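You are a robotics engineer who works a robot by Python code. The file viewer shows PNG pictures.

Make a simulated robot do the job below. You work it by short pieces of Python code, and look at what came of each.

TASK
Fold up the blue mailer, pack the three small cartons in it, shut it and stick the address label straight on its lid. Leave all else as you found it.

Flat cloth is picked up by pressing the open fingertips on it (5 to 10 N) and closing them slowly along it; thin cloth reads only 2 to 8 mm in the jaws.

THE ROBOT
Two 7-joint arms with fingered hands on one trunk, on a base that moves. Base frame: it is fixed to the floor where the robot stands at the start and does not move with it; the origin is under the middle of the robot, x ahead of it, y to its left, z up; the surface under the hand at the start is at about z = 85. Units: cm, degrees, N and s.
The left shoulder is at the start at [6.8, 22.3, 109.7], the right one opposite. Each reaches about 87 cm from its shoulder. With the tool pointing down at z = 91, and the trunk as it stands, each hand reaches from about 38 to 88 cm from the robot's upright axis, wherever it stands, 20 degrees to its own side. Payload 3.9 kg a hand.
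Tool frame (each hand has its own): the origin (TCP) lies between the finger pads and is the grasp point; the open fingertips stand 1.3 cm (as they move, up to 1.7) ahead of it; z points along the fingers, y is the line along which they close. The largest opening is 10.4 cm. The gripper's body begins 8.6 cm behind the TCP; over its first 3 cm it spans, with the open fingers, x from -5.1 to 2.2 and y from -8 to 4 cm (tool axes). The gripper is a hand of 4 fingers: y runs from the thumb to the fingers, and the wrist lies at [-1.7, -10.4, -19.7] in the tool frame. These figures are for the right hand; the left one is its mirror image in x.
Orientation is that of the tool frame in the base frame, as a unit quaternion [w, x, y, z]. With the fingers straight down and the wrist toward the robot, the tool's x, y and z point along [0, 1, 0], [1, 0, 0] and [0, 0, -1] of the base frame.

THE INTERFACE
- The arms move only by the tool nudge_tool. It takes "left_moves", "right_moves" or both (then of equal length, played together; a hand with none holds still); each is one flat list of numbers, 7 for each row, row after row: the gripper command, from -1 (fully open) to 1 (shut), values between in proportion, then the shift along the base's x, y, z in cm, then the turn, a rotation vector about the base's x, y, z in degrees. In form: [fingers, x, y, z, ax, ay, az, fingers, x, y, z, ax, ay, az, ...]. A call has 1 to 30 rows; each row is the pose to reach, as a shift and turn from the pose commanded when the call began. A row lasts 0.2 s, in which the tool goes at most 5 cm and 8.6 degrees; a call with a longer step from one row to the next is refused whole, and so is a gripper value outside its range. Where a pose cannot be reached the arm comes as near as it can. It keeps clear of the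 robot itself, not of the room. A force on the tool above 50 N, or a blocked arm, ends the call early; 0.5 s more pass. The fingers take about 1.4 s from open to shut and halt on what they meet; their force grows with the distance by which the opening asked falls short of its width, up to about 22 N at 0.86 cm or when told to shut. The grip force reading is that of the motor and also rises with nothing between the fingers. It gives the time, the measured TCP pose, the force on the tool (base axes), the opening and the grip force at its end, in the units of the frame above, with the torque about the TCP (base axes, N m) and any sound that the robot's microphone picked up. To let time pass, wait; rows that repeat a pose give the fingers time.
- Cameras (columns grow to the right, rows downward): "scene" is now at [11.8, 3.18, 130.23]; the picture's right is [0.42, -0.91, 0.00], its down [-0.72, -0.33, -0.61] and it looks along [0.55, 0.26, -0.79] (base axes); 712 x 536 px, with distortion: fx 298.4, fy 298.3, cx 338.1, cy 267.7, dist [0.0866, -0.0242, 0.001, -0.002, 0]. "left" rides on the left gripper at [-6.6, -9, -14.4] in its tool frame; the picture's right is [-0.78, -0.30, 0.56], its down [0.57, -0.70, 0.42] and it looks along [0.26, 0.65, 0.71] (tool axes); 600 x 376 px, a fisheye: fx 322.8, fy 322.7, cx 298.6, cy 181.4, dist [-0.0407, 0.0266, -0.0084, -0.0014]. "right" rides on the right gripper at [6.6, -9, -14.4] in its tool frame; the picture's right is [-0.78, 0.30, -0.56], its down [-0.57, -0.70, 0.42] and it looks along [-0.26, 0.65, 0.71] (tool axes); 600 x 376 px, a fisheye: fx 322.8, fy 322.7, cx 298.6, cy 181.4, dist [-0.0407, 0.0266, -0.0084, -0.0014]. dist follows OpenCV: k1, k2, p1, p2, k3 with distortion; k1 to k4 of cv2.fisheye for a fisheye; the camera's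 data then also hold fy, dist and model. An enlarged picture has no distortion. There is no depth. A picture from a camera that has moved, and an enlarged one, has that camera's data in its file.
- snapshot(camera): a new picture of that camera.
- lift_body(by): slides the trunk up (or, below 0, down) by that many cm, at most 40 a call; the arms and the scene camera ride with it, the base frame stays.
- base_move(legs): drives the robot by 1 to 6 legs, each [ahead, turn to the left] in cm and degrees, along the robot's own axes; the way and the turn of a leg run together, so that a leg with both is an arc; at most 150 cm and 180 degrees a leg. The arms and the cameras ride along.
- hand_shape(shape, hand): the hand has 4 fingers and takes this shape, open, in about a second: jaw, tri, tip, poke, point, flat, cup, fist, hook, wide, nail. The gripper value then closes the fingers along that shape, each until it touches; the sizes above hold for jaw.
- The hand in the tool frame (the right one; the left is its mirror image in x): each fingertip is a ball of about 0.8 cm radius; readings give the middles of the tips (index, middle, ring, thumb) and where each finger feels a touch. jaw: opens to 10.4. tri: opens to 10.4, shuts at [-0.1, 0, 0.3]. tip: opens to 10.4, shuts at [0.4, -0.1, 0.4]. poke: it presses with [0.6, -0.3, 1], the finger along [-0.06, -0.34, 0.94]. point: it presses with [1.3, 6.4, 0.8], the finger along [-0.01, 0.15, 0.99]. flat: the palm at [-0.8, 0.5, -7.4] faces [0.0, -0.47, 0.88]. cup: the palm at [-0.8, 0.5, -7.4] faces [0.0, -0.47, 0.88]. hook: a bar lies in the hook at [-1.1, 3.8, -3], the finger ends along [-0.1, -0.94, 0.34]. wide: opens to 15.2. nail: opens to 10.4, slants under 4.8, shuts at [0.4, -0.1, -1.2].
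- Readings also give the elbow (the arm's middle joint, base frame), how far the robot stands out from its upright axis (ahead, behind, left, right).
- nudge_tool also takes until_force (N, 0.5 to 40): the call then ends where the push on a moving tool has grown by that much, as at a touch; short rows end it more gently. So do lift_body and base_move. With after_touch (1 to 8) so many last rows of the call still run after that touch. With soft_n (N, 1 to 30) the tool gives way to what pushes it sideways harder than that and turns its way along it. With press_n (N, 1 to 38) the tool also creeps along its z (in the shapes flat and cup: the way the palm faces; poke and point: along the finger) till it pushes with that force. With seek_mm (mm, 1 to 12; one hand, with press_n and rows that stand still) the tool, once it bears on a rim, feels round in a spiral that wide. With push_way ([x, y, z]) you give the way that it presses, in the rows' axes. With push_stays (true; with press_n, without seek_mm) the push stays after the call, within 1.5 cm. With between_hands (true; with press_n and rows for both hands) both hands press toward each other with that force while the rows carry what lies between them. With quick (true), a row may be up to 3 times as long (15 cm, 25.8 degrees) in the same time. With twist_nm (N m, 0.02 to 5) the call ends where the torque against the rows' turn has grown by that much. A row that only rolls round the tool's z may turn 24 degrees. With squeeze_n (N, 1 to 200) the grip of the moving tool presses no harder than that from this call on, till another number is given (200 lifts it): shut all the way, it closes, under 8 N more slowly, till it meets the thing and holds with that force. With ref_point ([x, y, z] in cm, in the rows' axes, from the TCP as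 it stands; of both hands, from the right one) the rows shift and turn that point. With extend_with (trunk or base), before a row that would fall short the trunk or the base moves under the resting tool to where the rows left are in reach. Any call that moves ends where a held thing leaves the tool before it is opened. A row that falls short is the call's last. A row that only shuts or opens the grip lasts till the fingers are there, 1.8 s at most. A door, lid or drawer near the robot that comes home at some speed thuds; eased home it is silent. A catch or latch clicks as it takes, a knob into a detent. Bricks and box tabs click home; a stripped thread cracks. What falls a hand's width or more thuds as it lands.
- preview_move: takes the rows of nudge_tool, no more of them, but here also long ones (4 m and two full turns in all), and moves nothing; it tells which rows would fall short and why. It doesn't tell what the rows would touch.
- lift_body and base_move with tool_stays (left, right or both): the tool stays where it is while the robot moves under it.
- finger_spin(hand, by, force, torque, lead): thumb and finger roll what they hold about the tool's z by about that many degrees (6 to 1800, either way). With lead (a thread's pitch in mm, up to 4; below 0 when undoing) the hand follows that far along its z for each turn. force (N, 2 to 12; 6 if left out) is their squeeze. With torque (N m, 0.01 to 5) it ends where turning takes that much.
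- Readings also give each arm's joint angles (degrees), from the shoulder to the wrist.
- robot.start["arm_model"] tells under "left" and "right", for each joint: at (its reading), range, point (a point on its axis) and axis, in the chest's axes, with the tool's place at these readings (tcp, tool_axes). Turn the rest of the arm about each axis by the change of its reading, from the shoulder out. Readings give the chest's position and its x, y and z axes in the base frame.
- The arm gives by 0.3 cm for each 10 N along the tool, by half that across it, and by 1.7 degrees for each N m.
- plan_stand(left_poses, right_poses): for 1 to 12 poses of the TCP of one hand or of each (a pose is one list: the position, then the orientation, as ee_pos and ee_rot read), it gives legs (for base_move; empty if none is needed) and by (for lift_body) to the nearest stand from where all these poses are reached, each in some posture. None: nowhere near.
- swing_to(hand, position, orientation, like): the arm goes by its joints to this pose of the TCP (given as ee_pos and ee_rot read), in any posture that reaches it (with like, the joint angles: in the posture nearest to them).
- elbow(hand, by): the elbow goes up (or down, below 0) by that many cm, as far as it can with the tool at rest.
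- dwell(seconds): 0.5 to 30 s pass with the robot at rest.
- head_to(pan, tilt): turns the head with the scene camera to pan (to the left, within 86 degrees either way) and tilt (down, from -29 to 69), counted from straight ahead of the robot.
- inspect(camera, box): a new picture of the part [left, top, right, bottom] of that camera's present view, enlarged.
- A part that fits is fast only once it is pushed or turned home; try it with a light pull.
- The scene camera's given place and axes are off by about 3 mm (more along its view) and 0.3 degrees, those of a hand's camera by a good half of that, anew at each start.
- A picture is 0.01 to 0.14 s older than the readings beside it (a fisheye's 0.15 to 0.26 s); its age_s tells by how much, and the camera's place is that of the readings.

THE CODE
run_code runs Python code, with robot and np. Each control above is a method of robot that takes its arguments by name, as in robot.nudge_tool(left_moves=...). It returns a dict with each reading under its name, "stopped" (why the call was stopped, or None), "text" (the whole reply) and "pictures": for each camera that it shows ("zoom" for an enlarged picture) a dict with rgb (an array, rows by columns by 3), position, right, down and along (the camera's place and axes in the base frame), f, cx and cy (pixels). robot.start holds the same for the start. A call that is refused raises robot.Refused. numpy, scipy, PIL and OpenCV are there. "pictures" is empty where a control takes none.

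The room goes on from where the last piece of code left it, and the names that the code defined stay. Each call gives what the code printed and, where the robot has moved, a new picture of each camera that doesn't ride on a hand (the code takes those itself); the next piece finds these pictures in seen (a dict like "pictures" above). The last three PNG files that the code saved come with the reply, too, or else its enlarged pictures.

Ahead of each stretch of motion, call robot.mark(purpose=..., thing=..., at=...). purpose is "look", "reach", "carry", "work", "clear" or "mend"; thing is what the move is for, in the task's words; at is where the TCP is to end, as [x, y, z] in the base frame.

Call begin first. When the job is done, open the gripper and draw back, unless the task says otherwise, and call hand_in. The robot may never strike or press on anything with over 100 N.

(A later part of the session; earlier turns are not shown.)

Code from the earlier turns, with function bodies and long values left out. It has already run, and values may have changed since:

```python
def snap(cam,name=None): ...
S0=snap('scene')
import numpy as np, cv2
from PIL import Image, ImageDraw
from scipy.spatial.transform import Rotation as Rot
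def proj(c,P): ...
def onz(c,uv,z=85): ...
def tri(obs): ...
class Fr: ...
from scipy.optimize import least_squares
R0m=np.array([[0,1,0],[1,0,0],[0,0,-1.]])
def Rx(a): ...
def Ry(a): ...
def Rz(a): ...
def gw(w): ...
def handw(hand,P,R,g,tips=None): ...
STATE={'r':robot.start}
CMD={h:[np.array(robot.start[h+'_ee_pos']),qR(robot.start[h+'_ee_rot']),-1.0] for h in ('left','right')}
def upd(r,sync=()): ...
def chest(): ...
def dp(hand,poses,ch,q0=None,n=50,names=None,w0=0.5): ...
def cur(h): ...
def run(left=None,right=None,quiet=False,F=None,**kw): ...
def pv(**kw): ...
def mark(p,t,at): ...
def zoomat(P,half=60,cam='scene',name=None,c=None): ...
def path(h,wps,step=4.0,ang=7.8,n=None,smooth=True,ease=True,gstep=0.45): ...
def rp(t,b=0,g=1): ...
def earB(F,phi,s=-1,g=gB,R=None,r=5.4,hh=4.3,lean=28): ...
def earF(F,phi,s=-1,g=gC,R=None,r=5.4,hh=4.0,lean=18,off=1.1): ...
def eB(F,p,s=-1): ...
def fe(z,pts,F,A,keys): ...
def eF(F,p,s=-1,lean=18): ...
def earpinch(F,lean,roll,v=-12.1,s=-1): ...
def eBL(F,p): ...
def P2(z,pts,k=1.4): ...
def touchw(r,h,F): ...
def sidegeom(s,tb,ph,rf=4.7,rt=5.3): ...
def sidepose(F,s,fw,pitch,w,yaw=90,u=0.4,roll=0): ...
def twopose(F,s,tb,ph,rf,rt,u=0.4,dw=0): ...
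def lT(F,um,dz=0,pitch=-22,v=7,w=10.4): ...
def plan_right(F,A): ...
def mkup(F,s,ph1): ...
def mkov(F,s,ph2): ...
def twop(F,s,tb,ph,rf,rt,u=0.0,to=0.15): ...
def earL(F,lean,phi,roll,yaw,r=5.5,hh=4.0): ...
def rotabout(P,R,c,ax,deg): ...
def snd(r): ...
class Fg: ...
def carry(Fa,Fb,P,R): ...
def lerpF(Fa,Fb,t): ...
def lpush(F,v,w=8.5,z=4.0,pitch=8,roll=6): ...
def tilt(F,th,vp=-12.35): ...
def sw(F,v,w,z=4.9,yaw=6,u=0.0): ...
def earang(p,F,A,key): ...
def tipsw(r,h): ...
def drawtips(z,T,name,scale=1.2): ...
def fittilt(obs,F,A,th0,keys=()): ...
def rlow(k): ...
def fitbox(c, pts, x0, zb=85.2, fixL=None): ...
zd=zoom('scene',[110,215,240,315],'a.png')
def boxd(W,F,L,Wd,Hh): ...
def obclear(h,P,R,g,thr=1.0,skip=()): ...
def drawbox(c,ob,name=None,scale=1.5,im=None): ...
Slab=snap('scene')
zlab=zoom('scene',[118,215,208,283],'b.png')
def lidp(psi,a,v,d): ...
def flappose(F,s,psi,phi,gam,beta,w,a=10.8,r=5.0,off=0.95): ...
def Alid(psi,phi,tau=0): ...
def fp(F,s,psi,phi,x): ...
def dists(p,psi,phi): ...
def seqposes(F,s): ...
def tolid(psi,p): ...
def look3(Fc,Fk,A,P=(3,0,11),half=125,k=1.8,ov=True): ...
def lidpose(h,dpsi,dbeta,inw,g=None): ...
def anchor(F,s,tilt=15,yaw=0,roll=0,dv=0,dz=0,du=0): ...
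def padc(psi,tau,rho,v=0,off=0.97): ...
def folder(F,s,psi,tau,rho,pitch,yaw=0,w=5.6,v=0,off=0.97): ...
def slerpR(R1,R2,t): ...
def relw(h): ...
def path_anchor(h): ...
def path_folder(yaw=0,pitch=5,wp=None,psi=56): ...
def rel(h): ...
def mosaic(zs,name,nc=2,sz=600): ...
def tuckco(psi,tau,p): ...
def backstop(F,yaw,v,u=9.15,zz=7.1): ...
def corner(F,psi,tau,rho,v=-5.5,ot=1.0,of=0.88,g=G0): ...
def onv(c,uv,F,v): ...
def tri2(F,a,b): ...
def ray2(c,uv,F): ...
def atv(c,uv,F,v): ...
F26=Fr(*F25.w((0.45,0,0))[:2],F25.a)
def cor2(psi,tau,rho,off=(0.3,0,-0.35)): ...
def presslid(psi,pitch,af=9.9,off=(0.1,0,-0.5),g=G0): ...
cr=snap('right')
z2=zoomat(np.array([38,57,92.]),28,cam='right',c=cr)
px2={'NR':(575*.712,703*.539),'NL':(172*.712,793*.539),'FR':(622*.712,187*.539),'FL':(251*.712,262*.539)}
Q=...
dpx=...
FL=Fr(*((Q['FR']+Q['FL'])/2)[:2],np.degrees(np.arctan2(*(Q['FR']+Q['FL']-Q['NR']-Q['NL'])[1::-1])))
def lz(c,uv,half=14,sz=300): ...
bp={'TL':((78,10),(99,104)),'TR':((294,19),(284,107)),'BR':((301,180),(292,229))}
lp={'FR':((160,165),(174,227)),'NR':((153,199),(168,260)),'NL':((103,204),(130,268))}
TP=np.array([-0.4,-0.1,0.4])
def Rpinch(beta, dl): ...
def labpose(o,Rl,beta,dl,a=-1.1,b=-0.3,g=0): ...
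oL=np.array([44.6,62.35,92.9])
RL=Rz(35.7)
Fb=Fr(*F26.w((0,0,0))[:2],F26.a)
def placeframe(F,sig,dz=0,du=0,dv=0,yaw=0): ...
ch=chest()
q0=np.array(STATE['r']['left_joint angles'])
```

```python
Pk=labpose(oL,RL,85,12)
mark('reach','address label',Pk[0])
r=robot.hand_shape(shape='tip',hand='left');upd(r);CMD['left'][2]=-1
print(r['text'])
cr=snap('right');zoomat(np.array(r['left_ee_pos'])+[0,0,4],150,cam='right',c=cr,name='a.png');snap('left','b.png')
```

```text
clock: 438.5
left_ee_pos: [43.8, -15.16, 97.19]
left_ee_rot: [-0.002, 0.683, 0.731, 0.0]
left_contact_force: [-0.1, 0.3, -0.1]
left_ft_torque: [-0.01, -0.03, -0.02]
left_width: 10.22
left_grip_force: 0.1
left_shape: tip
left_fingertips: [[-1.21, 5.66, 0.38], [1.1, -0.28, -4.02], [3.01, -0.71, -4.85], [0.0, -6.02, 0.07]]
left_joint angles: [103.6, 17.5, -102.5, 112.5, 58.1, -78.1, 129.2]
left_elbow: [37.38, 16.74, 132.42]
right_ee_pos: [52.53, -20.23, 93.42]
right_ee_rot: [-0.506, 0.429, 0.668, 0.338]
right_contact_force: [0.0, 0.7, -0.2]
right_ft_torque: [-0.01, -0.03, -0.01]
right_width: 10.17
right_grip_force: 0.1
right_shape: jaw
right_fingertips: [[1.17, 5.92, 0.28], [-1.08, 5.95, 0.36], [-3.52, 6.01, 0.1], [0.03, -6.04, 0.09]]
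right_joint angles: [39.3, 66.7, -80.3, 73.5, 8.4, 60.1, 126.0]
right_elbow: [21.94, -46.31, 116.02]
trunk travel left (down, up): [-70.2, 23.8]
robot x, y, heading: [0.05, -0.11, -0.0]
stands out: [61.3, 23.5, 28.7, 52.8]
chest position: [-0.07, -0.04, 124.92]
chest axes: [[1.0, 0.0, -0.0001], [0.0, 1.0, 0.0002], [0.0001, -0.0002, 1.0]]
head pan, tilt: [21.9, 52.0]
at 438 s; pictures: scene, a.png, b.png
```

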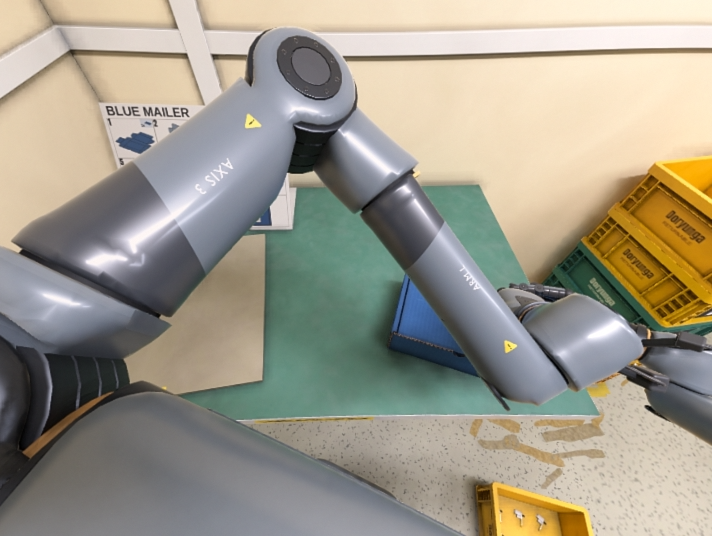

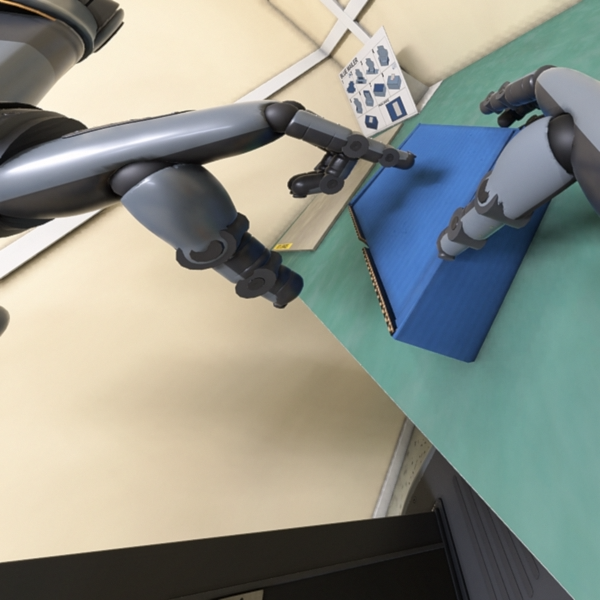

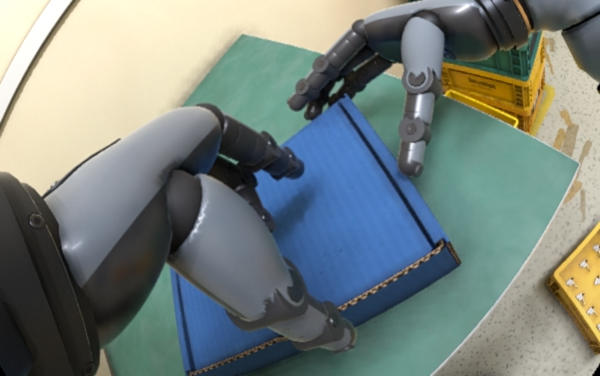

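```python
def tipstip(g):
    s=(g+1)/2;o=np.array([[1.2,5.66,.38],[-1.1,-.28,-4.02],[-3,-.71,-4.85],[0,-6.02,.07]]);c=np.array([[.75,.8,.4],[-1.1,-.28,-4.02],[-3,-.71,-4.85],[0,-.9,.3]]);return o+(c-o)*s
FLk=Fr(oL[0],oL[1],35.7)
def bdist(Q,lo,hi):
    d=np.maximum(np.maximum(np.array(lo)-Q,Q-np.array(hi)),0);return np.linalg.norm(d,axis=1)
def envclear(h,P,R,g,thr=1.0,tips=None):
    W,rad,N=handw(h,P,R,g,tipstip(g) if tips is None else tips);Q=FLk.l(W);o=[]
    D={'disp':bdist(Q,(-14.4,-6,0),(-3.4,6,7.9)),'plate':bdist(Q,(-3.5,-5.1,7.3),(-2.35,5.1,7.9)),'mat':W[:,2]-86.1,
       'board':np.where(W[:,2]<113,(74+0.53*(W[:,2]-85)-W[:,:2]@[0.915,0.403])*0.883,99)+np.where(W[:,:2]@[-0.403,0.915]<4,99,0),'wall':52.9-W[:,:2]@[-0.399,0.917],
       'box':bdist(F26.l(W),(-8,-12.3,0),(8.3,12.3,7.45))}
    for k,d in D.items():
        d=d-rad;i=d.argmin()
        if d[i]<thr:o.append('%s/%s %.1f'%(k,N[i],d[i]))
    return o
BE,DL=85,12
Pk=labpose(oL,RL,BE,DL,b=-1.0,g=gw(2.6));print(envclear('left',*Pk,2))
Pre=(Pk[0]-6.5*Pk[1][:,2],Pk[1],Pk[2])
P,R,g=cur('left')
wps=[(np.array([45,-8,102.]),slerpR(R,Pk[1],0.1),gw(9.5)),(np.array([47,18,103.]),slerpR(R,Pk[1],0.5),gw(6)),(Pk[0]-17*Pk[1][:,2]+[-1.5,0,3],slerpR(R,Pk[1],0.88),gw(3)),Pre]
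pl=path('left',wps);print(len(pl),np.degrees(Rot.from_matrix(Pk[1]@R.T).magnitude()));pv(left=pl)
for i,q in enumerate(pl):
    o=envclear('left',*q,2.0)
    if o: print(i,q[0].round(1),o)
```

```text
['disp/index 1.1', 'plate/index 0.9']
20 94.48248630484873
left 20 ['left hand would fall short: row 17, 18 (row 17: the arm is stretched; short by 0.6 cm and 1.0 degrees; another posture of the arm reaches the last pose; with extend_with the robot looks for a place from which the rows are in reach)']
16 [55.8 50.2 97.1] ['board/palm 0.1']
17 [53.9 53.2 95.6] ['board/palm -0.2']
18 [51.2 55.4 94.2] ['board/palm 0.4']
19 [49.6 56.6 93.4] ['board/palm 0.8']
at 438 s; pictures: scene
```

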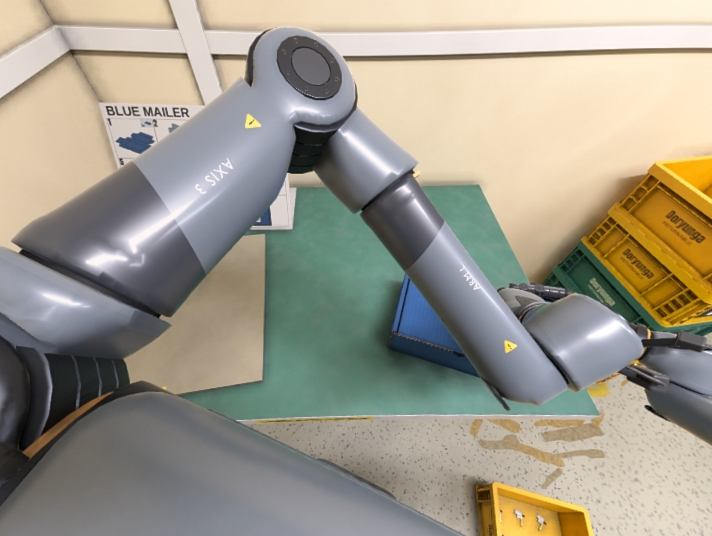

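```python
BE,DL=85,8
Pk=labpose(oL,RL,BE,DL,b=-1.0,g=gw(2.8));print(envclear('left',*Pk,4))
Pre=labpose(oL,RL,BE,DL,a=-0.8,b=-6.5,g=gw(2.8))
P,R,g=cur('left')
wps=[(np.array([45,-8,102.]),slerpR(R,Pk[1],0.1),gw(9.5)),(np.array([46,18,103.]),slerpR(R,Pk[1],0.5),gw(6)),(np.array([49.5,44,97.5]),slerpR(R,Pk[1],0.9),gw(3.2)),Pre]
pl=path('left',wps);print(len(pl),Pre[0]);pv(left=pl+[Pk,(Pk[0]+[0,0,5],Pk[1],1)])
for i,q in enumerate(pl):
    o=envclear('left',*q,3.0)
    if o: print(i,q[0].round(1),o)
```

```text
['disp/index 1.1', 'plate/index 1.0', 'mat/indexP 2.2', 'board/palm 3.3']
19 [48.31386071 56.58658958 92.83524283]
left 21 ['every row is in reach']
17 [48.6 54.8 93.6] ['disp/index 2.0', 'plate/index 2.6', 'board/palm 2.8']
18 [48.3 56.6 92.8] ['disp/index 1.5', 'plate/index 1.8', 'mat/indexP 2.2', 'board/palm 2.0']
at 438 s; pictures: scene
```

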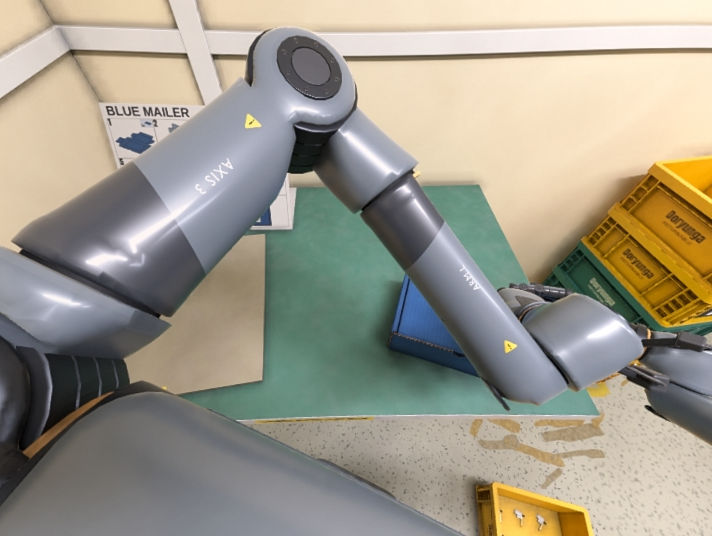

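```python
mark('reach','address label',Pk[0])
r=run(left=pl[:17]);print(r['left_fingertips'])
cA=snap('left');Image.fromarray(cA['rgb']).resize((1200,752),Image.LANCZOS).save('b.png')
SA=snap('scene');zA=zoomat(oL+[0,0,0],60,c=SA,name='a.png')
zB=zoomat(FLk.w((-4,0,7.9)),70,cam='left',c=cA);Image.fromarray(zB['rgb']).resize((1000,1000),Image.LANCZOS).save('c.png');print(zB['rgb'].shape,zA['rgb'].shape)
```

```text
t 442.9 stopped None {}
left pos [49.1, 51.75, 94.91]  err [0.07 0.03 0.06] aerr 0.1 F [-0.3, -0.2, -0.3] w 2.97 gf 0.1 q [80, 56, -116, 65, 95, -92, -23] {}
right pos [52.56, -20.21, 93.41]  err [ 0.24 -0.02  0.24] aerr 1.0 F [-1.2, 0.0, 0.5] w 10.17 gf 0.0 q [39, 67, -80, 74, 8, 60, 126] {}
[[-0.92, 2.12, 0.4], [1.19, -0.41, -4.63], [2.94, -0.63, -5.45], [-0.02, -2.29, 0.37]]
(600, 600, 3) (539, 712, 3)
at 443 s; pictures: scene, b.png, a.png, c.png
```

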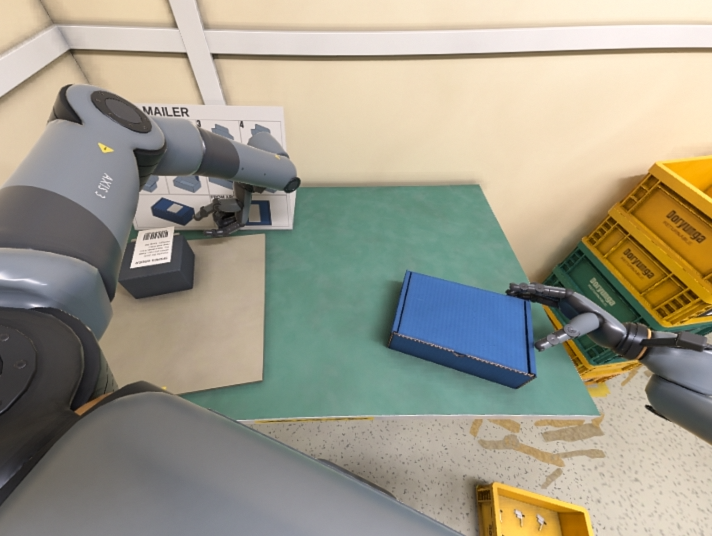

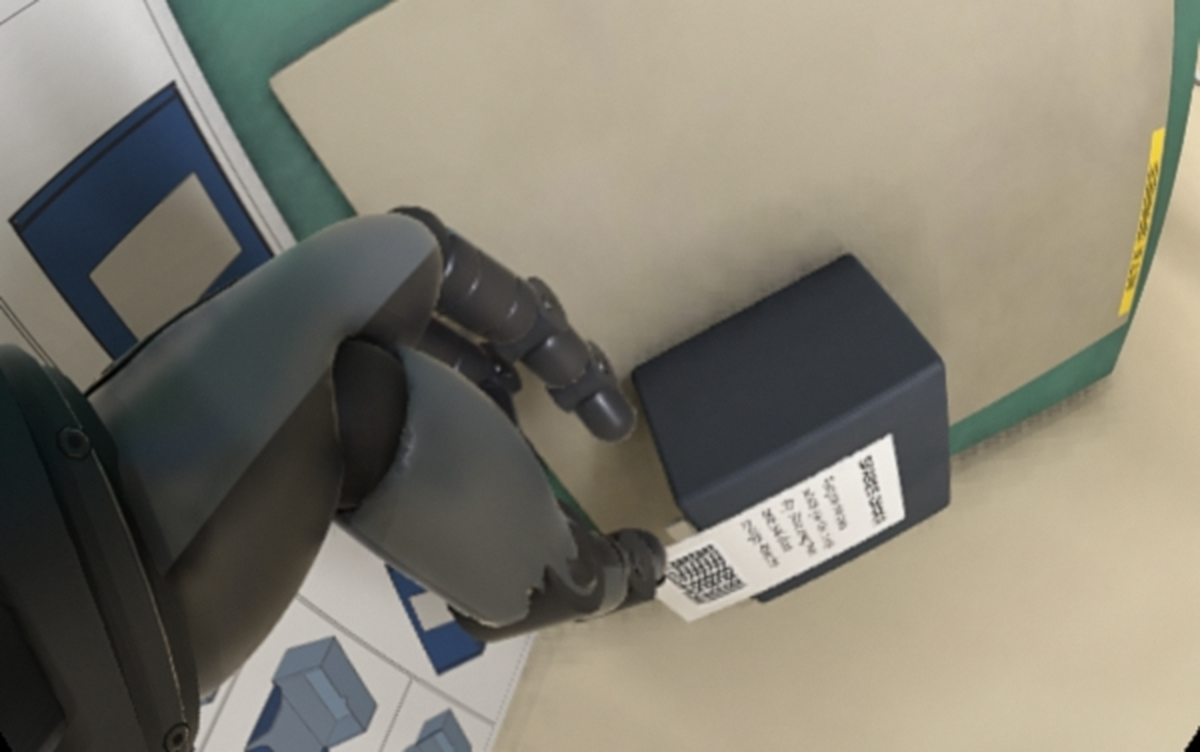

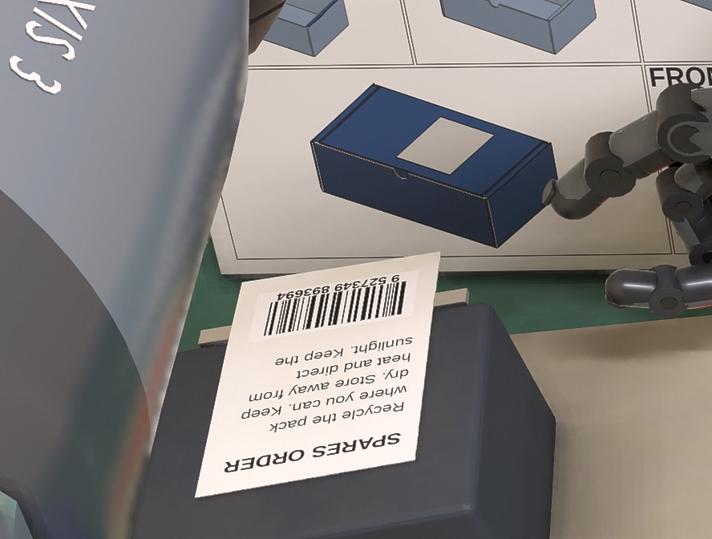

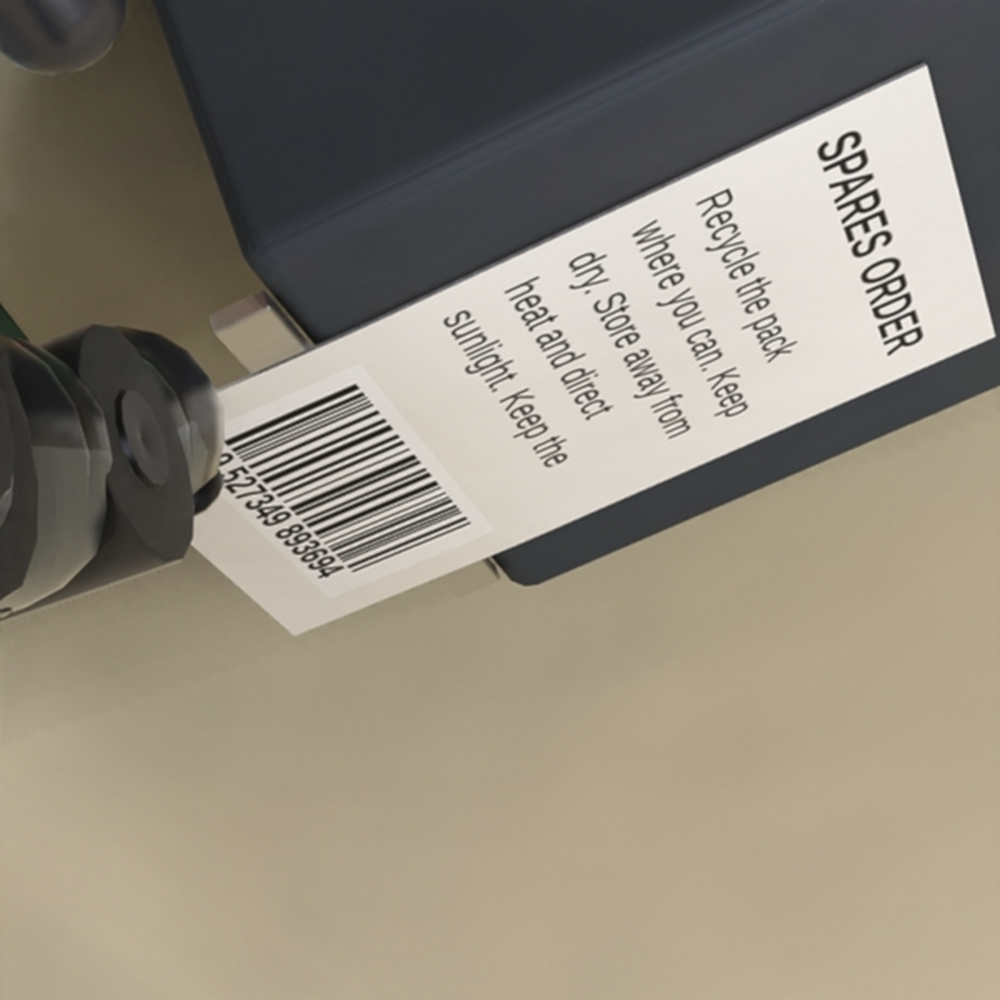

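```python
kB=0.6
M={'NR':((415,461),(925,66)),'NL':((195,497),(996,336)),'FL':((242,282),(296,635)),'plate R far top':((468,288),(216,332)),'plate R near top':((466,304),(270,305))}
PT={}
for n,(a,b) in M.items():
    t=tri([(zA,a),(zB,(b[0]*kB,b[1]*kB))]);PT[n]=t[0];print(n,t[0].round(2),np.round(t[1],2),FLk.l(t[0]).round(2))
for zz in (92.9,93.1):
    print(zz,[(n,FLk.l(np.ravel(onz(zB,(b[0]*kB,b[1]*kB),zz))).round(2).tolist()) for n,(a,b) in M.items()])
print('FR scene',FLk.l(np.ravel(onz(zA,(440,252),93.1))))
# label pose from its known shape, hand camera only
def labfit(obs,x0,L=11.4,Wd=7.6,fix=None):
    C={'FR':(0,-Wd/2),'FL':(0,Wd/2),'NR':(-L,-Wd/2),'NL':(-L,Wd/2)}
    def mk(x): return x[:3],Rz(x[3])@Ry(x[4])@Rx(x[5])
    def res(x):
        o,Rm=mk(x);e=[proj(c,o+Rm@np.r_[C[n],0])[0]-uv for c,uv,n in obs]
        return np.r_[np.concatenate(e),(x[4:]-x0[4:])*(fix or 0)]
    x0=np.array(x0,float);s=least_squares(res,x0);print('label',s.x.round(2),np.round(s.fun,1));return mk(s.x)
labfit([(zB,np.array(M[n][1])*kB,n) for n in('NR','NL','FL')],[44.6,62.35,92.9,35.7,0,0],fix=100)
labfit([(zA,np.array(p),n) for n,p in(('NR',(415,461)),('NL',(195,497)),('FL',(242,282)),('FR',(440,252)))],[44.6,62.35,92.9,35.7,0,0],fix=100)
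for t in tipsw(r,'left')[[0,3]]: print('tip in scene zoom',proj(zA,t).round(1),'in hand cam x2',(proj(cA,t)*2).round(1))
```

```text
NR [37.47 52.5  93.3 ] [0.17 0.17] [-11.54  -3.84   8.3 ]
NL [33.03 58.65 93.38] [0.21 0.21] [-11.56   3.75   8.38]
FL [42.31 65.46 93.24] [0.17 0.17] [-0.04  3.86  8.24]
plate R far top [45.52 56.84 93.18] [0.14 0.14] [-2.46 -5.01  8.18]
plate R near top [44.86 56.46 93.08] [0.11 0.11] [-3.23 -4.93  8.08]
92.9 [('NR', [-11.72, -3.44, 7.9]), ('NL', [-11.78, 4.42, 7.9]), ('FL', [-0.02, 4.31, 7.9]), ('plate R far top', [-2.47, -4.78, 7.9]), ('plate R near top', [-3.26, -4.82, 7.9])]
93.1 [('NR', [-11.65, -3.78, 8.1]), ('NL', [-11.71, 3.95, 8.1]), ('FL', [-0.13, 3.84, 8.1]), ('plate R far top', [-2.55, -5.11, 8.1]), ('plate R near top', [-3.32, -5.14, 8.1])]
FR scene [ 0.27080642 -3.60134537  8.1       ]
label [44.58 62.01 93.27 35.82  0.   -0.  ] [ 0.5 -0.7 -1.3 -0.3  0.8  1.2  0.1 -0. ]
label [44.59 62.44 93.37 35.51  0.    0.  ] [-1.1 -0.5  0.7  1.3  0.6  0.1 -0.1 -1.   0.   0.1]
tip in scene zoom [[634.1 288.7]] in hand cam x2 [[610.5 422.8]]
tip in scene zoom [[577.8 200. ]] in hand cam x2 [[634.6 565.7]]
at 443 s; pictures: none, as the robot has not moved
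```

```python
def tipstip(g):
    s=(g+1)/2;o=np.array([[1.2,5.66,.38],[-1.1,-.28,-4.02],[-3,-.71,-4.85],[0,-6.02,.07]]);c=np.array([[.8,.7,.4],[-1.2,-.45,-4.85],[-2.9,-.6,-5.7],[0,-.85,.45]]);return o+(c-o)*s
RO=-26
def Rpinch(beta,dl): return Rz(-90+dl)@Ry(beta)@R0m@Rz(RO)
oL=np.array([44.56,62.15,93.1]);RL=Rz(35.7);FLk=Fr(oL[0],oL[1],35.7)
BE,DL=86,8
Pk=labpose(oL,RL,BE,DL,a=-1.2,b=-0.8,g=gw(2.8));print(envclear('left',*Pk,2.5),envclear('left',Pk[0],Pk[1],1,1.5))
print(FLk.l(Pk[0]+(Pk[1]@(tipstip(Pk[2])*[-1,1,1]).T).T).round(1))
Pre=labpose(oL,RL,BE,DL,a=-1.0,b=-6.3,g=gw(2.8))
pl=path('left',[Pre],n=4);pv(left=pl+[Pk,(Pk[0]+[0,0,5],Pk[1],1)])
for i,q in enumerate(pl): print(i,envclear('left',*q,3.0))
for sig in(12,16,20,24):
    p=labpose(*placeframe(Fb,sig),BE,DL,a=-1.2,b=-0.8,g=gw(2));print(sig,Fb.l(p[0]).round(1),envclear('left',*p,3.0))
dp('left',[Pk,labpose(*placeframe(Fb,20),BE,DL,a=-1.2,b=-0.8)],chest(),np.array(r['left_joint angles']),n=40)
```

```text
['disp/index 1.9', 'plate/index 1.3'] ['disp/index 1.4', 'plate/index 0.4']
[[-0.7 -0.9  6. ]
 [ 0.8 -5.5  9.4]
 [ 2.3 -6.1 10.4]
 [-1.8 -0.8 10.2]]
left 6 ['every row is in reach']
0 []
1 ['disp/index 2.2', 'plate/index 2.7']
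2 ['disp/index 1.9', 'plate/index 1.9', 'mat/indexP 2.8']
3 ['disp/index 2.1', 'plate/index 1.8', 'mat/indexP 2.5', 'board/palm 2.8']
12 [-4.3 -0.8  9.7] ['box/indexP -1.1']
16 [-4.1 -0.8 10.5] ['box/indexP -0.9']
20 [-3.9 -0.8 11.2] ['box/indexP -0.1']
24 [-3.6 -0.8 11.9] ['box/indexP 0.8']
0 [54, 71, -86, 77, 55, -95, -5] pen 0 [ 24.  46. 121.]
1 [75, 49, -105, 98, -13, 35, -56] pen 0 [ 34.  36. 123.]
at 443 s; pictures: scene
```

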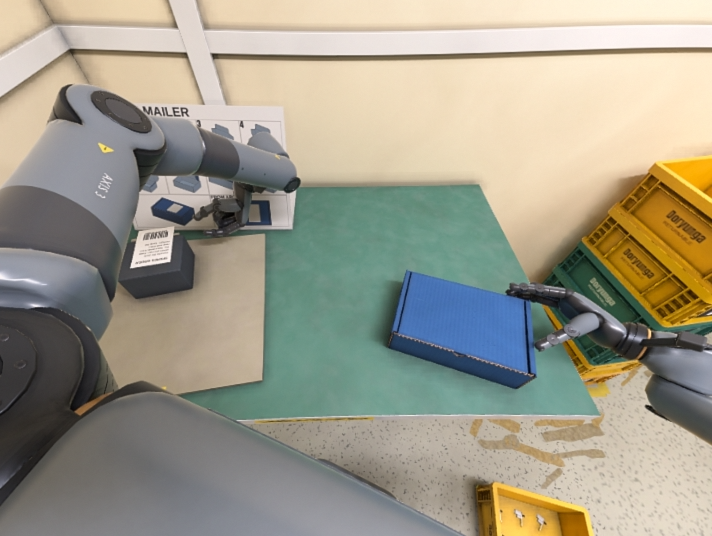

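```python
BE,DL=85,8
Pk=labpose(oL,RL,BE,DL,a=-1.2,b=-0.8,g=gw(2.6));Pre=labpose(oL,RL,BE,DL,a=-1.0,b=-6.3,g=gw(2.7))
pl=path('left',[Pre,Pk],n=6)
for i,q in enumerate(pl): print(i,FLk.l(q[0]).round(1),envclear('left',*q,2.0))
r=run(left=pl);print(r['left_fingertips']);print(FLk.l(tipsw(r,'left')).round(2))
def lookl(half=80,P=None):
    P=FLk.w((-3,0,8.1)) if P is None else P
    cA=snap('left');SA=snap('scene');zA=zoomat(P,40,c=SA,name='a.png')
    zB=zoomat(P,half,cam='left',c=cA);Image.fromarray(zB['rgb']).resize((1000,1000),Image.LANCZOS).save('c.png');return zA,zB,cA,SA
zA,zB,cA,SA=lookl(110)
```

```text
0 [ -2.3 -10.8   9.4] []
1 [-1.8 -9.7  8.7] []
2 [-1.1 -8.1  8.3] []
3 [-0.4 -6.1  8.2] ['plate/index 1.7']
4 [-0.6 -3.1  8.2] ['plate/index 1.4']
5 [-0.7 -1.1  8.2] ['disp/index 1.9', 'plate/index 1.2']
t 445.2 stopped None {}
left pos [44.63, 60.82, 93.29]  err [0.02 0.02 0.07] aerr 0.4 F [-0.7, 0.2, 0.1] w 2.68 gf 0.1 q [77, 69, -122, 79, 72, -82, 2] {}
right pos [52.55, -20.23, 93.4]  err [ 0.23 -0.04  0.23] aerr 1.0 F [0.2, -0.1, -0.5] w 10.17 gf 0.1 q [39, 66, -80, 73, 8, 60, 126] {}
[[-0.86, 1.93, 0.36], [1.1, -0.39, -4.5], [2.98, -0.69, -5.31], [0.0, -2.27, 0.29]]
[[-0.67 -0.93  6.16]
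 [ 0.69 -5.39  9.49]
 [ 2.32 -5.89 10.65]
 [-1.77 -0.8  10.3 ]]
at 445 s; pictures: scene, a.png, c.png
```

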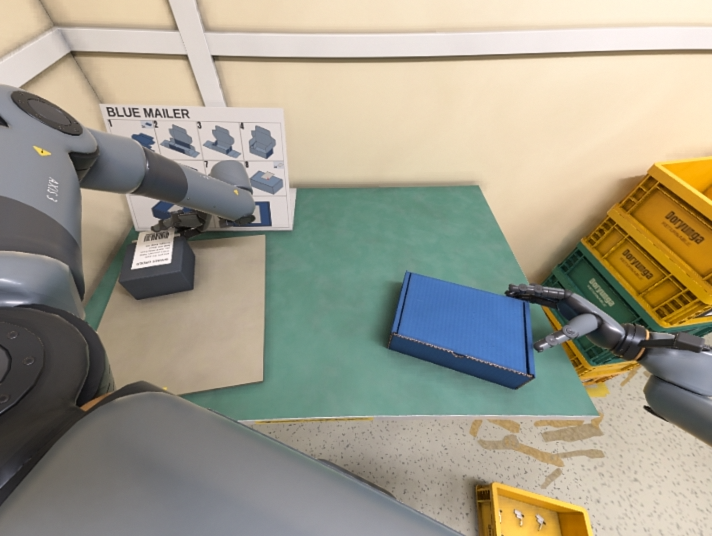

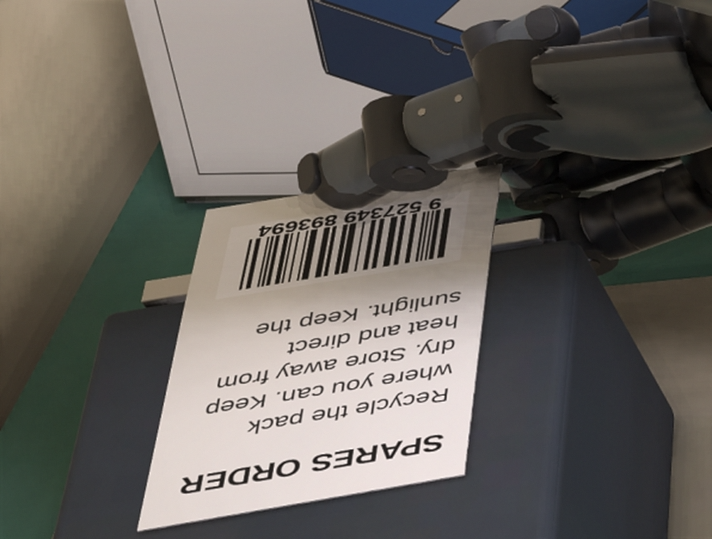

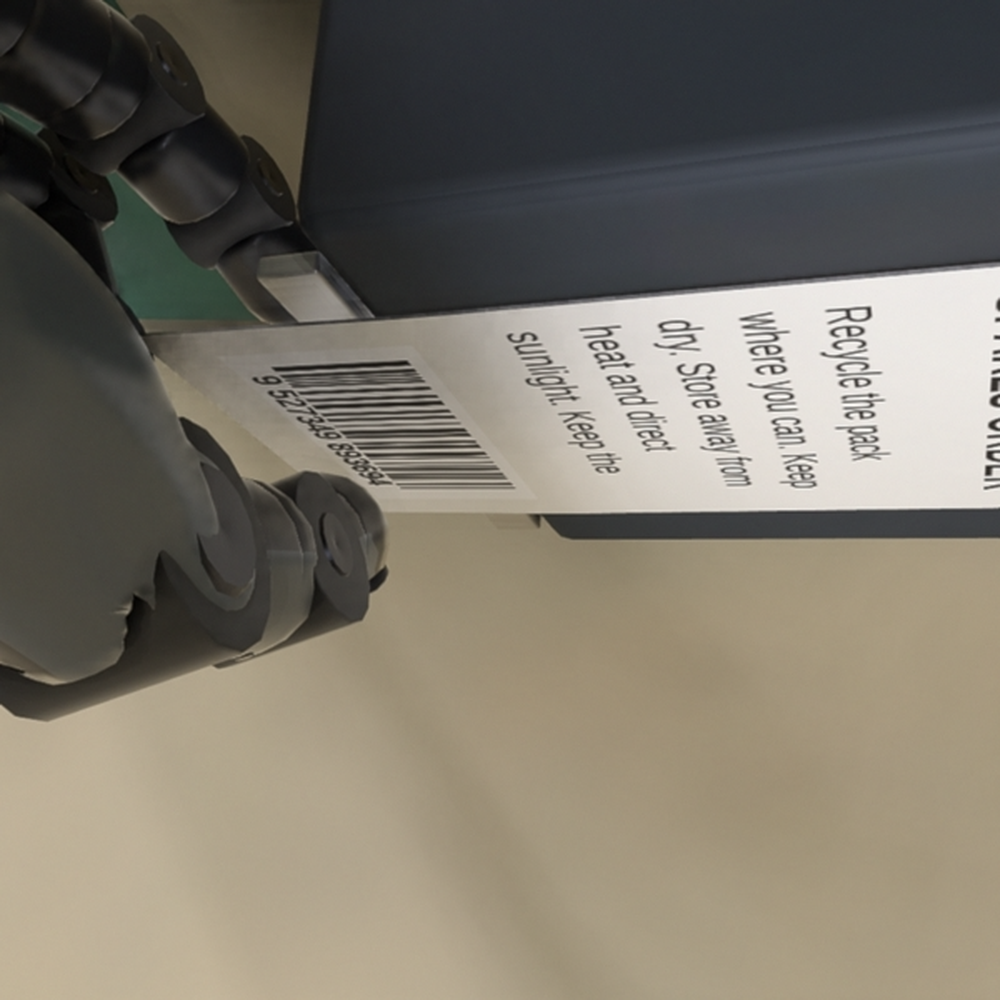

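```python
for n,p in(('FR',(150,335)),('plate far top',(258,278)),('right edge',(900,272)),('left edge',(900,510)),('far edge',(290,465))): print(n,FLk.l(np.ravel(onz(zB,np.array(p)*0.6,93.12))).round(2))
P,R,g=cur('left')
mark('work','pinch the address label',P)
r=run(left=[(P,R,1),(P,R,1)],squeeze_n=9);snd(r);print(r['left_fingertips']);print(FLk.l(tipsw(r,'left')).round(2))
zA,zB,cA,SA=lookl(110)
```

```text
FR [-0.13 -3.88  8.12]
plate far top [-2.35 -5.11  8.12]
right edge [-9.12 -3.8   8.12]
left edge [-8.9   4.15  8.12]
far edge [0.14 1.32 8.12]
t 447.1 stopped None {}
left pos [44.59, 60.87, 93.27]  err [-0.02  0.07  0.05] aerr 0.2 F [-0.7, 0.3, -0.4] w 0.01 gf 4.0 q [77, 69, -122, 79, 72, -82, 1] {'left_mean force': [0.17, -0.16, 0.18], 'left_touch': [[-0.38, -0.34, 0.24], None, None, [-0.31, -0.24, 0.28]]}
right pos [52.43, -20.29, 93.42]  err [ 0.11 -0.1   0.25] aerr 1.0 F [0.5, 0.3, -0.4] w 10.17 gf 0.1 q [39, 66, -80, 73, 8, 60, 126] {'right_mean force': [-0.09, -0.03, 0.14]}
[]
[[-0.73, 0.28, 0.47], [1.13, -0.23, -4.77], [3.01, -0.73, -5.66], [-0.02, -0.9, 0.27]]
[[-1.31 -0.71  7.66]
 [ 0.84 -5.58  9.37]
 [ 2.4  -6.15 10.71]
 [-1.18 -0.78  9.04]]
at 447 s; pictures: scene, a.png, c.png
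```

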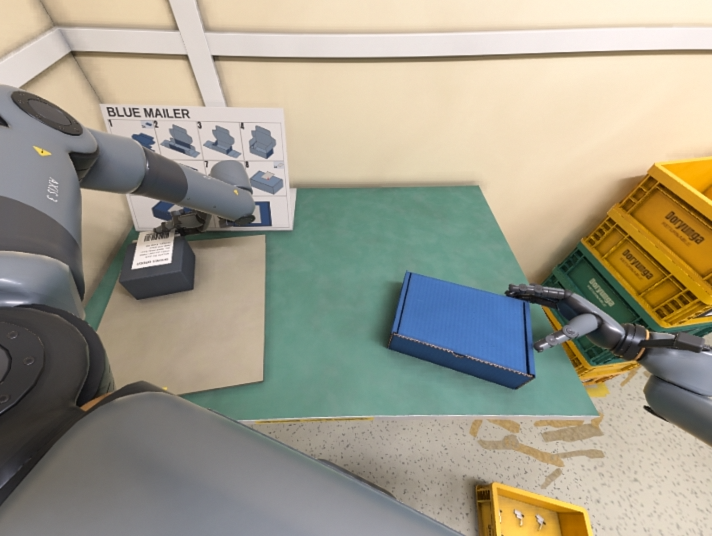

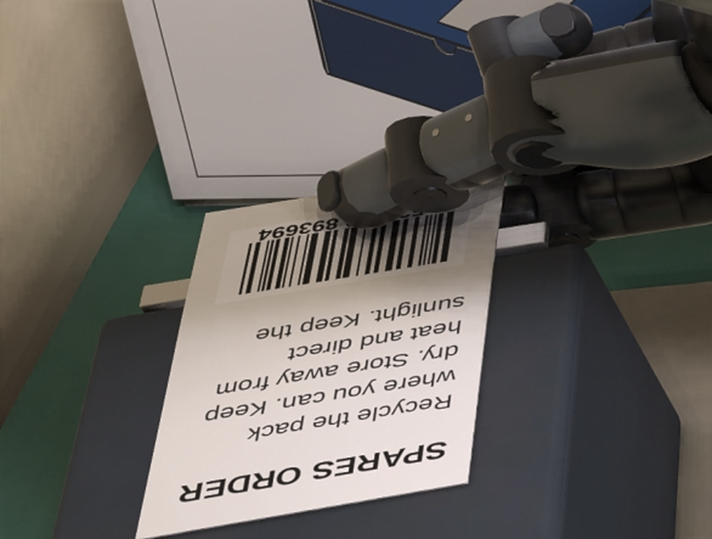

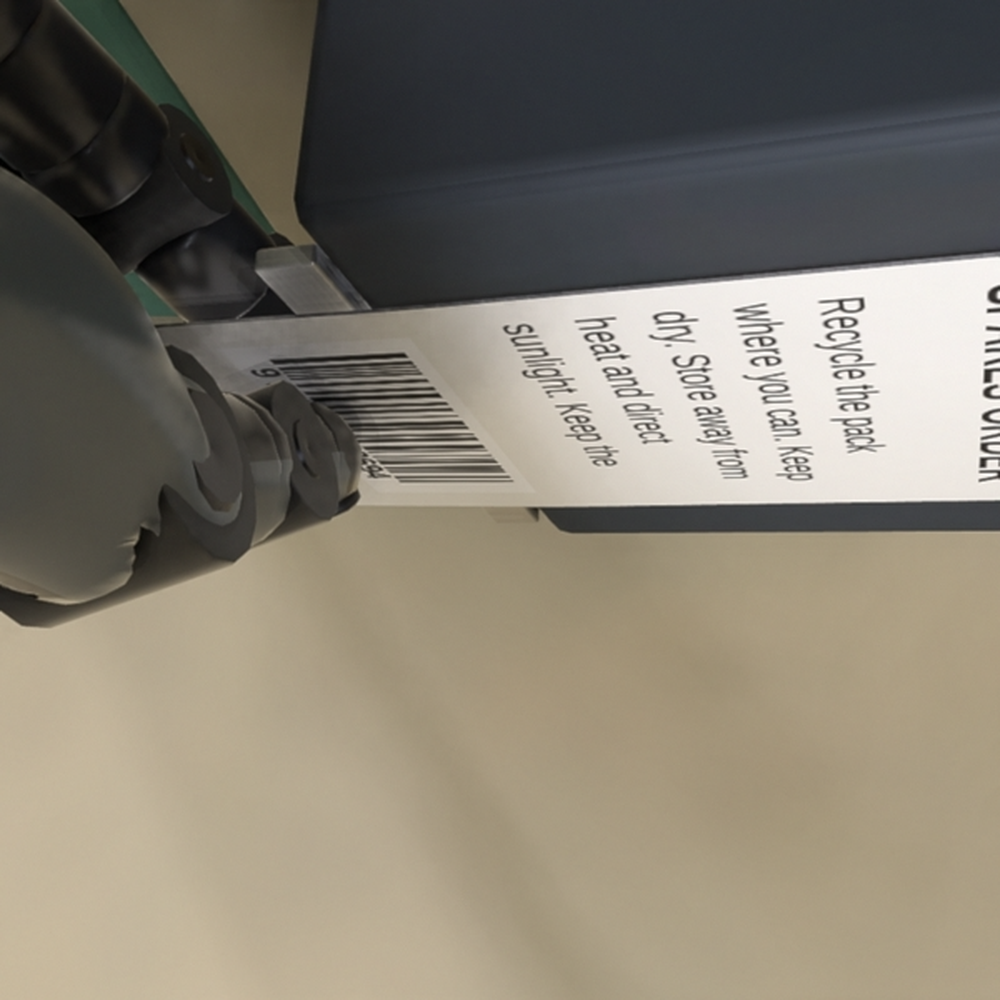

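```python
P0l,R0l,_=cur('left')
def peel(h,back): return (P0l+RL@[-back,0,h],R0l,1)
mark('work','peel the address label off its dispenser',peel(4.5,0.9)[0])
r=run(left=[peel(0.5,0),peel(1.1,0.05),peel(1.8,0.2),peel(2.5,0.4)],until_force=3);snd(r);print(r['left_fingertips']);print(FLk.l(tipsw(r,'left')).round(2))
zA,zB,cA,SA=lookl(130,FLk.w((-5,0,9)))
```

```text
t 448.6 stopped None {}
left pos [44.35, 60.59, 95.67]  err [ 0.06  0.03 -0.05] aerr 0.3 F [0.2, -0.5, 0.3] w 0.01 gf 4.2 q [80, 73, -121, 84, 72, -85, 1] {'left_touch': [[-0.47, -0.31, 0.34], None, None, [-0.36, -0.29, 0.39]]}
right pos [52.43, -20.32, 93.42]  err [ 0.11 -0.13  0.25] aerr 1.0 F [0.1, 0.0, -0.3] w 10.17 gf 0.1 q [39, 66, -80, 73, 8, 60, 126] {}
[]
[[-0.73, 0.28, 0.47], [1.09, -0.27, -5.41], [2.99, -0.53, -6.13], [0.14, -0.92, 0.28]]
[[-1.66 -0.8  10.06]
 [ 0.5  -6.31 11.85]
 [ 2.16 -6.71 12.98]
 [-1.41 -0.83 11.53]]
at 449 s; pictures: scene, a.png, c.png
```

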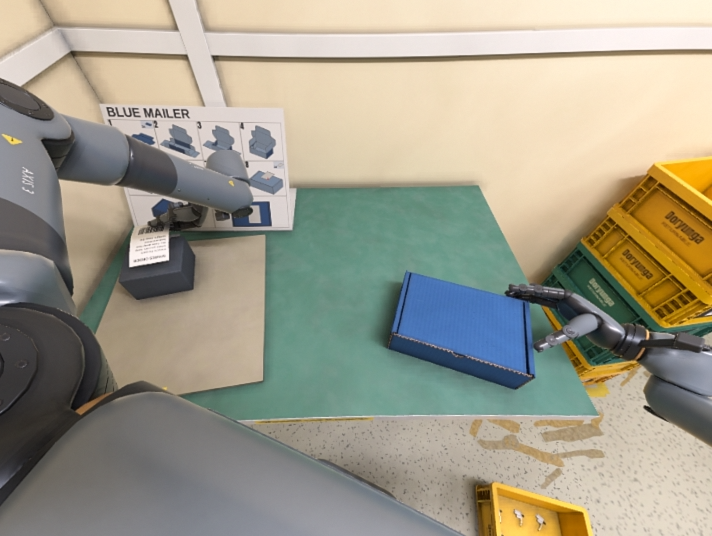

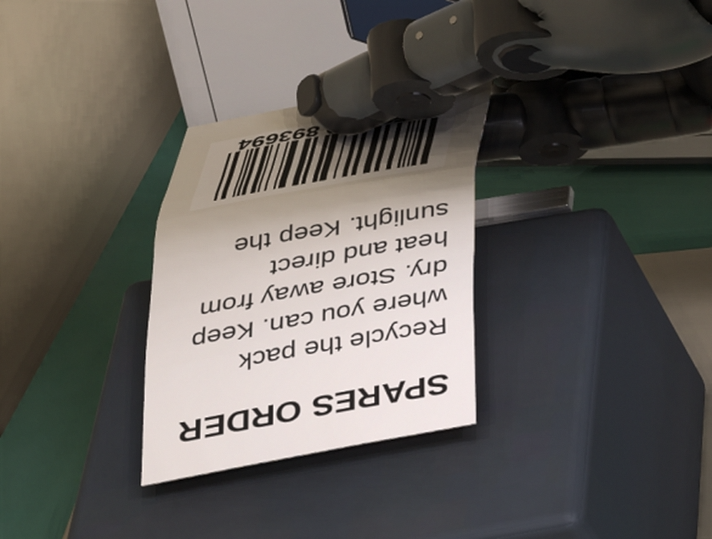

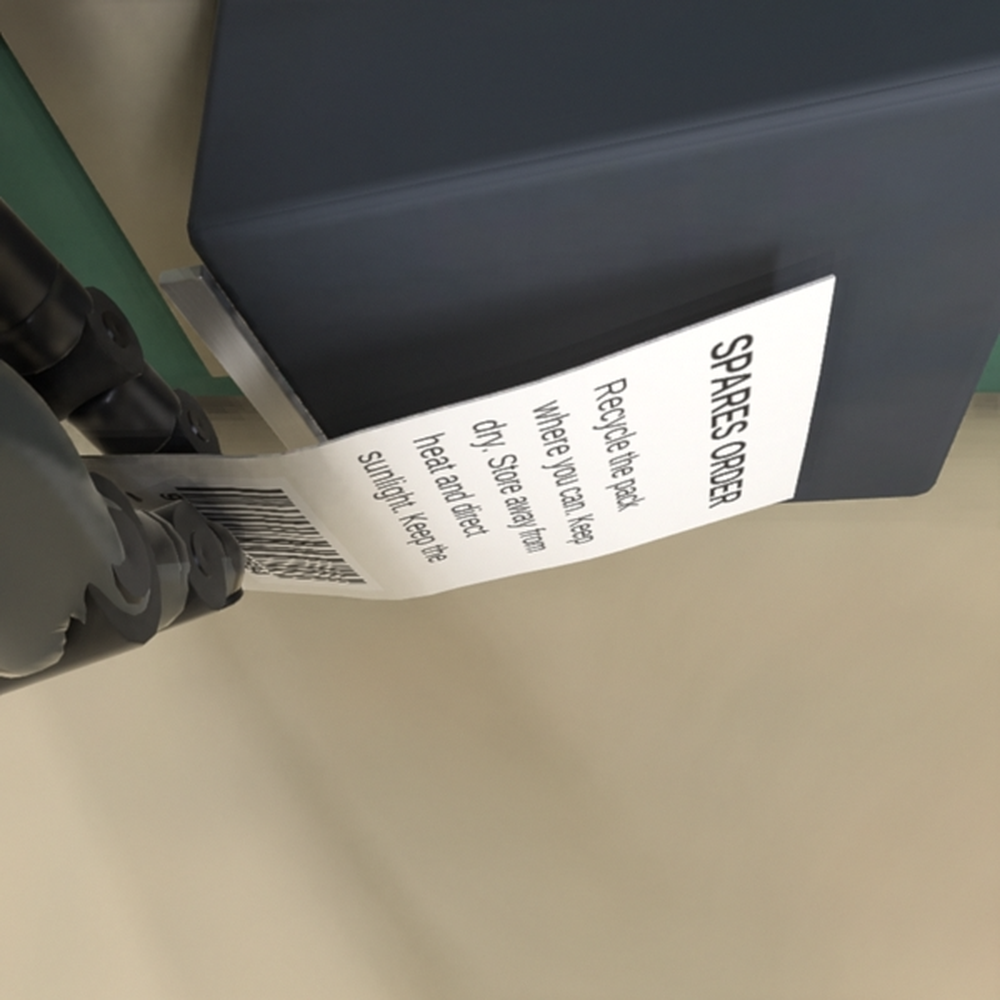

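```python
LW,LL=7.6,11.4
def labpts(o,Rm,th):
    out=[];p=np.array(o,float);Rs=Rm
    for k in range(4):
        out.append([p+Rs@[0,-LW/2,0],p+Rs@[0,LW/2,0]])
        if k<3:
            if k>0: Rs=Rs@Ry(-th[k-1])
            p=p+Rs@[-LL/3,0,0]
    return np.array(out)   # [station][0=b-,1=b+]
def fitlab(pts,edges,x0,prior=None):
    """pts (cam,uv,station,side); edges (cam,uv,(st,side),(st,side))"""
    def mk(x): return x[:3],Rz(x[3])@Ry(x[4])@Rx(x[5]),x[6:8]
    def res(x):
        Q=labpts(*mk(x));e=[]
        for c,uv,k,s in pts: e+=list((proj(c,Q[k,s])[0]-uv))
        for c,uv,a,b in edges:
            A,B=proj(c,np.array([Q[a],Q[b]]));d=(B-A)/np.linalg.norm(B-A);e.append(d[0]*(uv[1]-A[1])-d[1]*(uv[0]-A[0]))
        if prior is not None: e+=list(prior(x,mk))
        return np.array(e)
    s=least_squares(res,np.array(x0,float));print('label',s.x.round(2),np.round(s.fun).astype(int));return mk(s.x),s.x
def drawlab(c,L,name,k=1.0):
    im=Image.fromarray(c['rgb']);im=im.resize((int(im.width*k),int(im.height*k)),Image.LANCZOS);d=ImageDraw.Draw(im);Q=labpts(*L)
    for a,b in[((i,0),(i,1)) for i in range(4)]+[((i,s),(i+1,s)) for i in range(3) for s in(0,1)]:
        uv=proj(c,np.linspace(Q[a],Q[b],6))*k;d.line([tuple(p) for p in uv],fill=(255,0,0))
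    im.save(name)
from PIL import ImageDraw
B=lambda *p:np.array(p)*0.6
pts=[(zA,np.array((188,128)),0,1),(zA,np.array((141,486)),3,1),(zA,np.array((476,424)),3,0),(zB,B(835,275),3,0),(zB,B(287,454),1,0),(zB,B(402,600),1,1),(zA,np.array((156,232)),1,1)]
edges=[(zB,B(100,457),(0,0),(1,0)),(zB,B(260,593),(0,1),(1,1)),(zB,B(450,408),(1,0),(2,0)),(zB,B(500,583),(1,1),(2,1)),(zB,B(700,326),(2,0),(3,0)),(zB,B(750,510),(2,1),(3,1)),(zB,B(797,490),(3,0),(3,1)),(zA,np.array((480,140)),(0,0),(1,0))]
Lh,xl=fitlab(pts,edges,[44.3,62,95.8,35.7,0,0,20,5])
drawlab(zA,Lh,'a.png',1.4);drawlab(zB,Lh,'c.png',1/0.6)
print(FLk.l(labpts(*Lh).reshape(-1,3)).round(2))
```

```text
label [44.28 62.25 95.47 35.81  3.43 -0.21 16.17 -0.4 ] [-2  2  5  8  3 10 -6 12 -1  0  1  1  3 -5 -1 -1  2  2 -3 -7 -1  3]
[[ -0.16  -3.56  10.48]
 [ -0.17   4.04  10.45]
 [ -3.95  -3.56  10.71]
 [ -3.97   4.04  10.68]
 [ -7.66  -3.57   9.87]
 [ -7.67   4.03   9.84]
 [-11.37  -3.59   9.06]
 [-11.38   4.01   9.03]]
at 449 s; pictures: a.png, c.png
```

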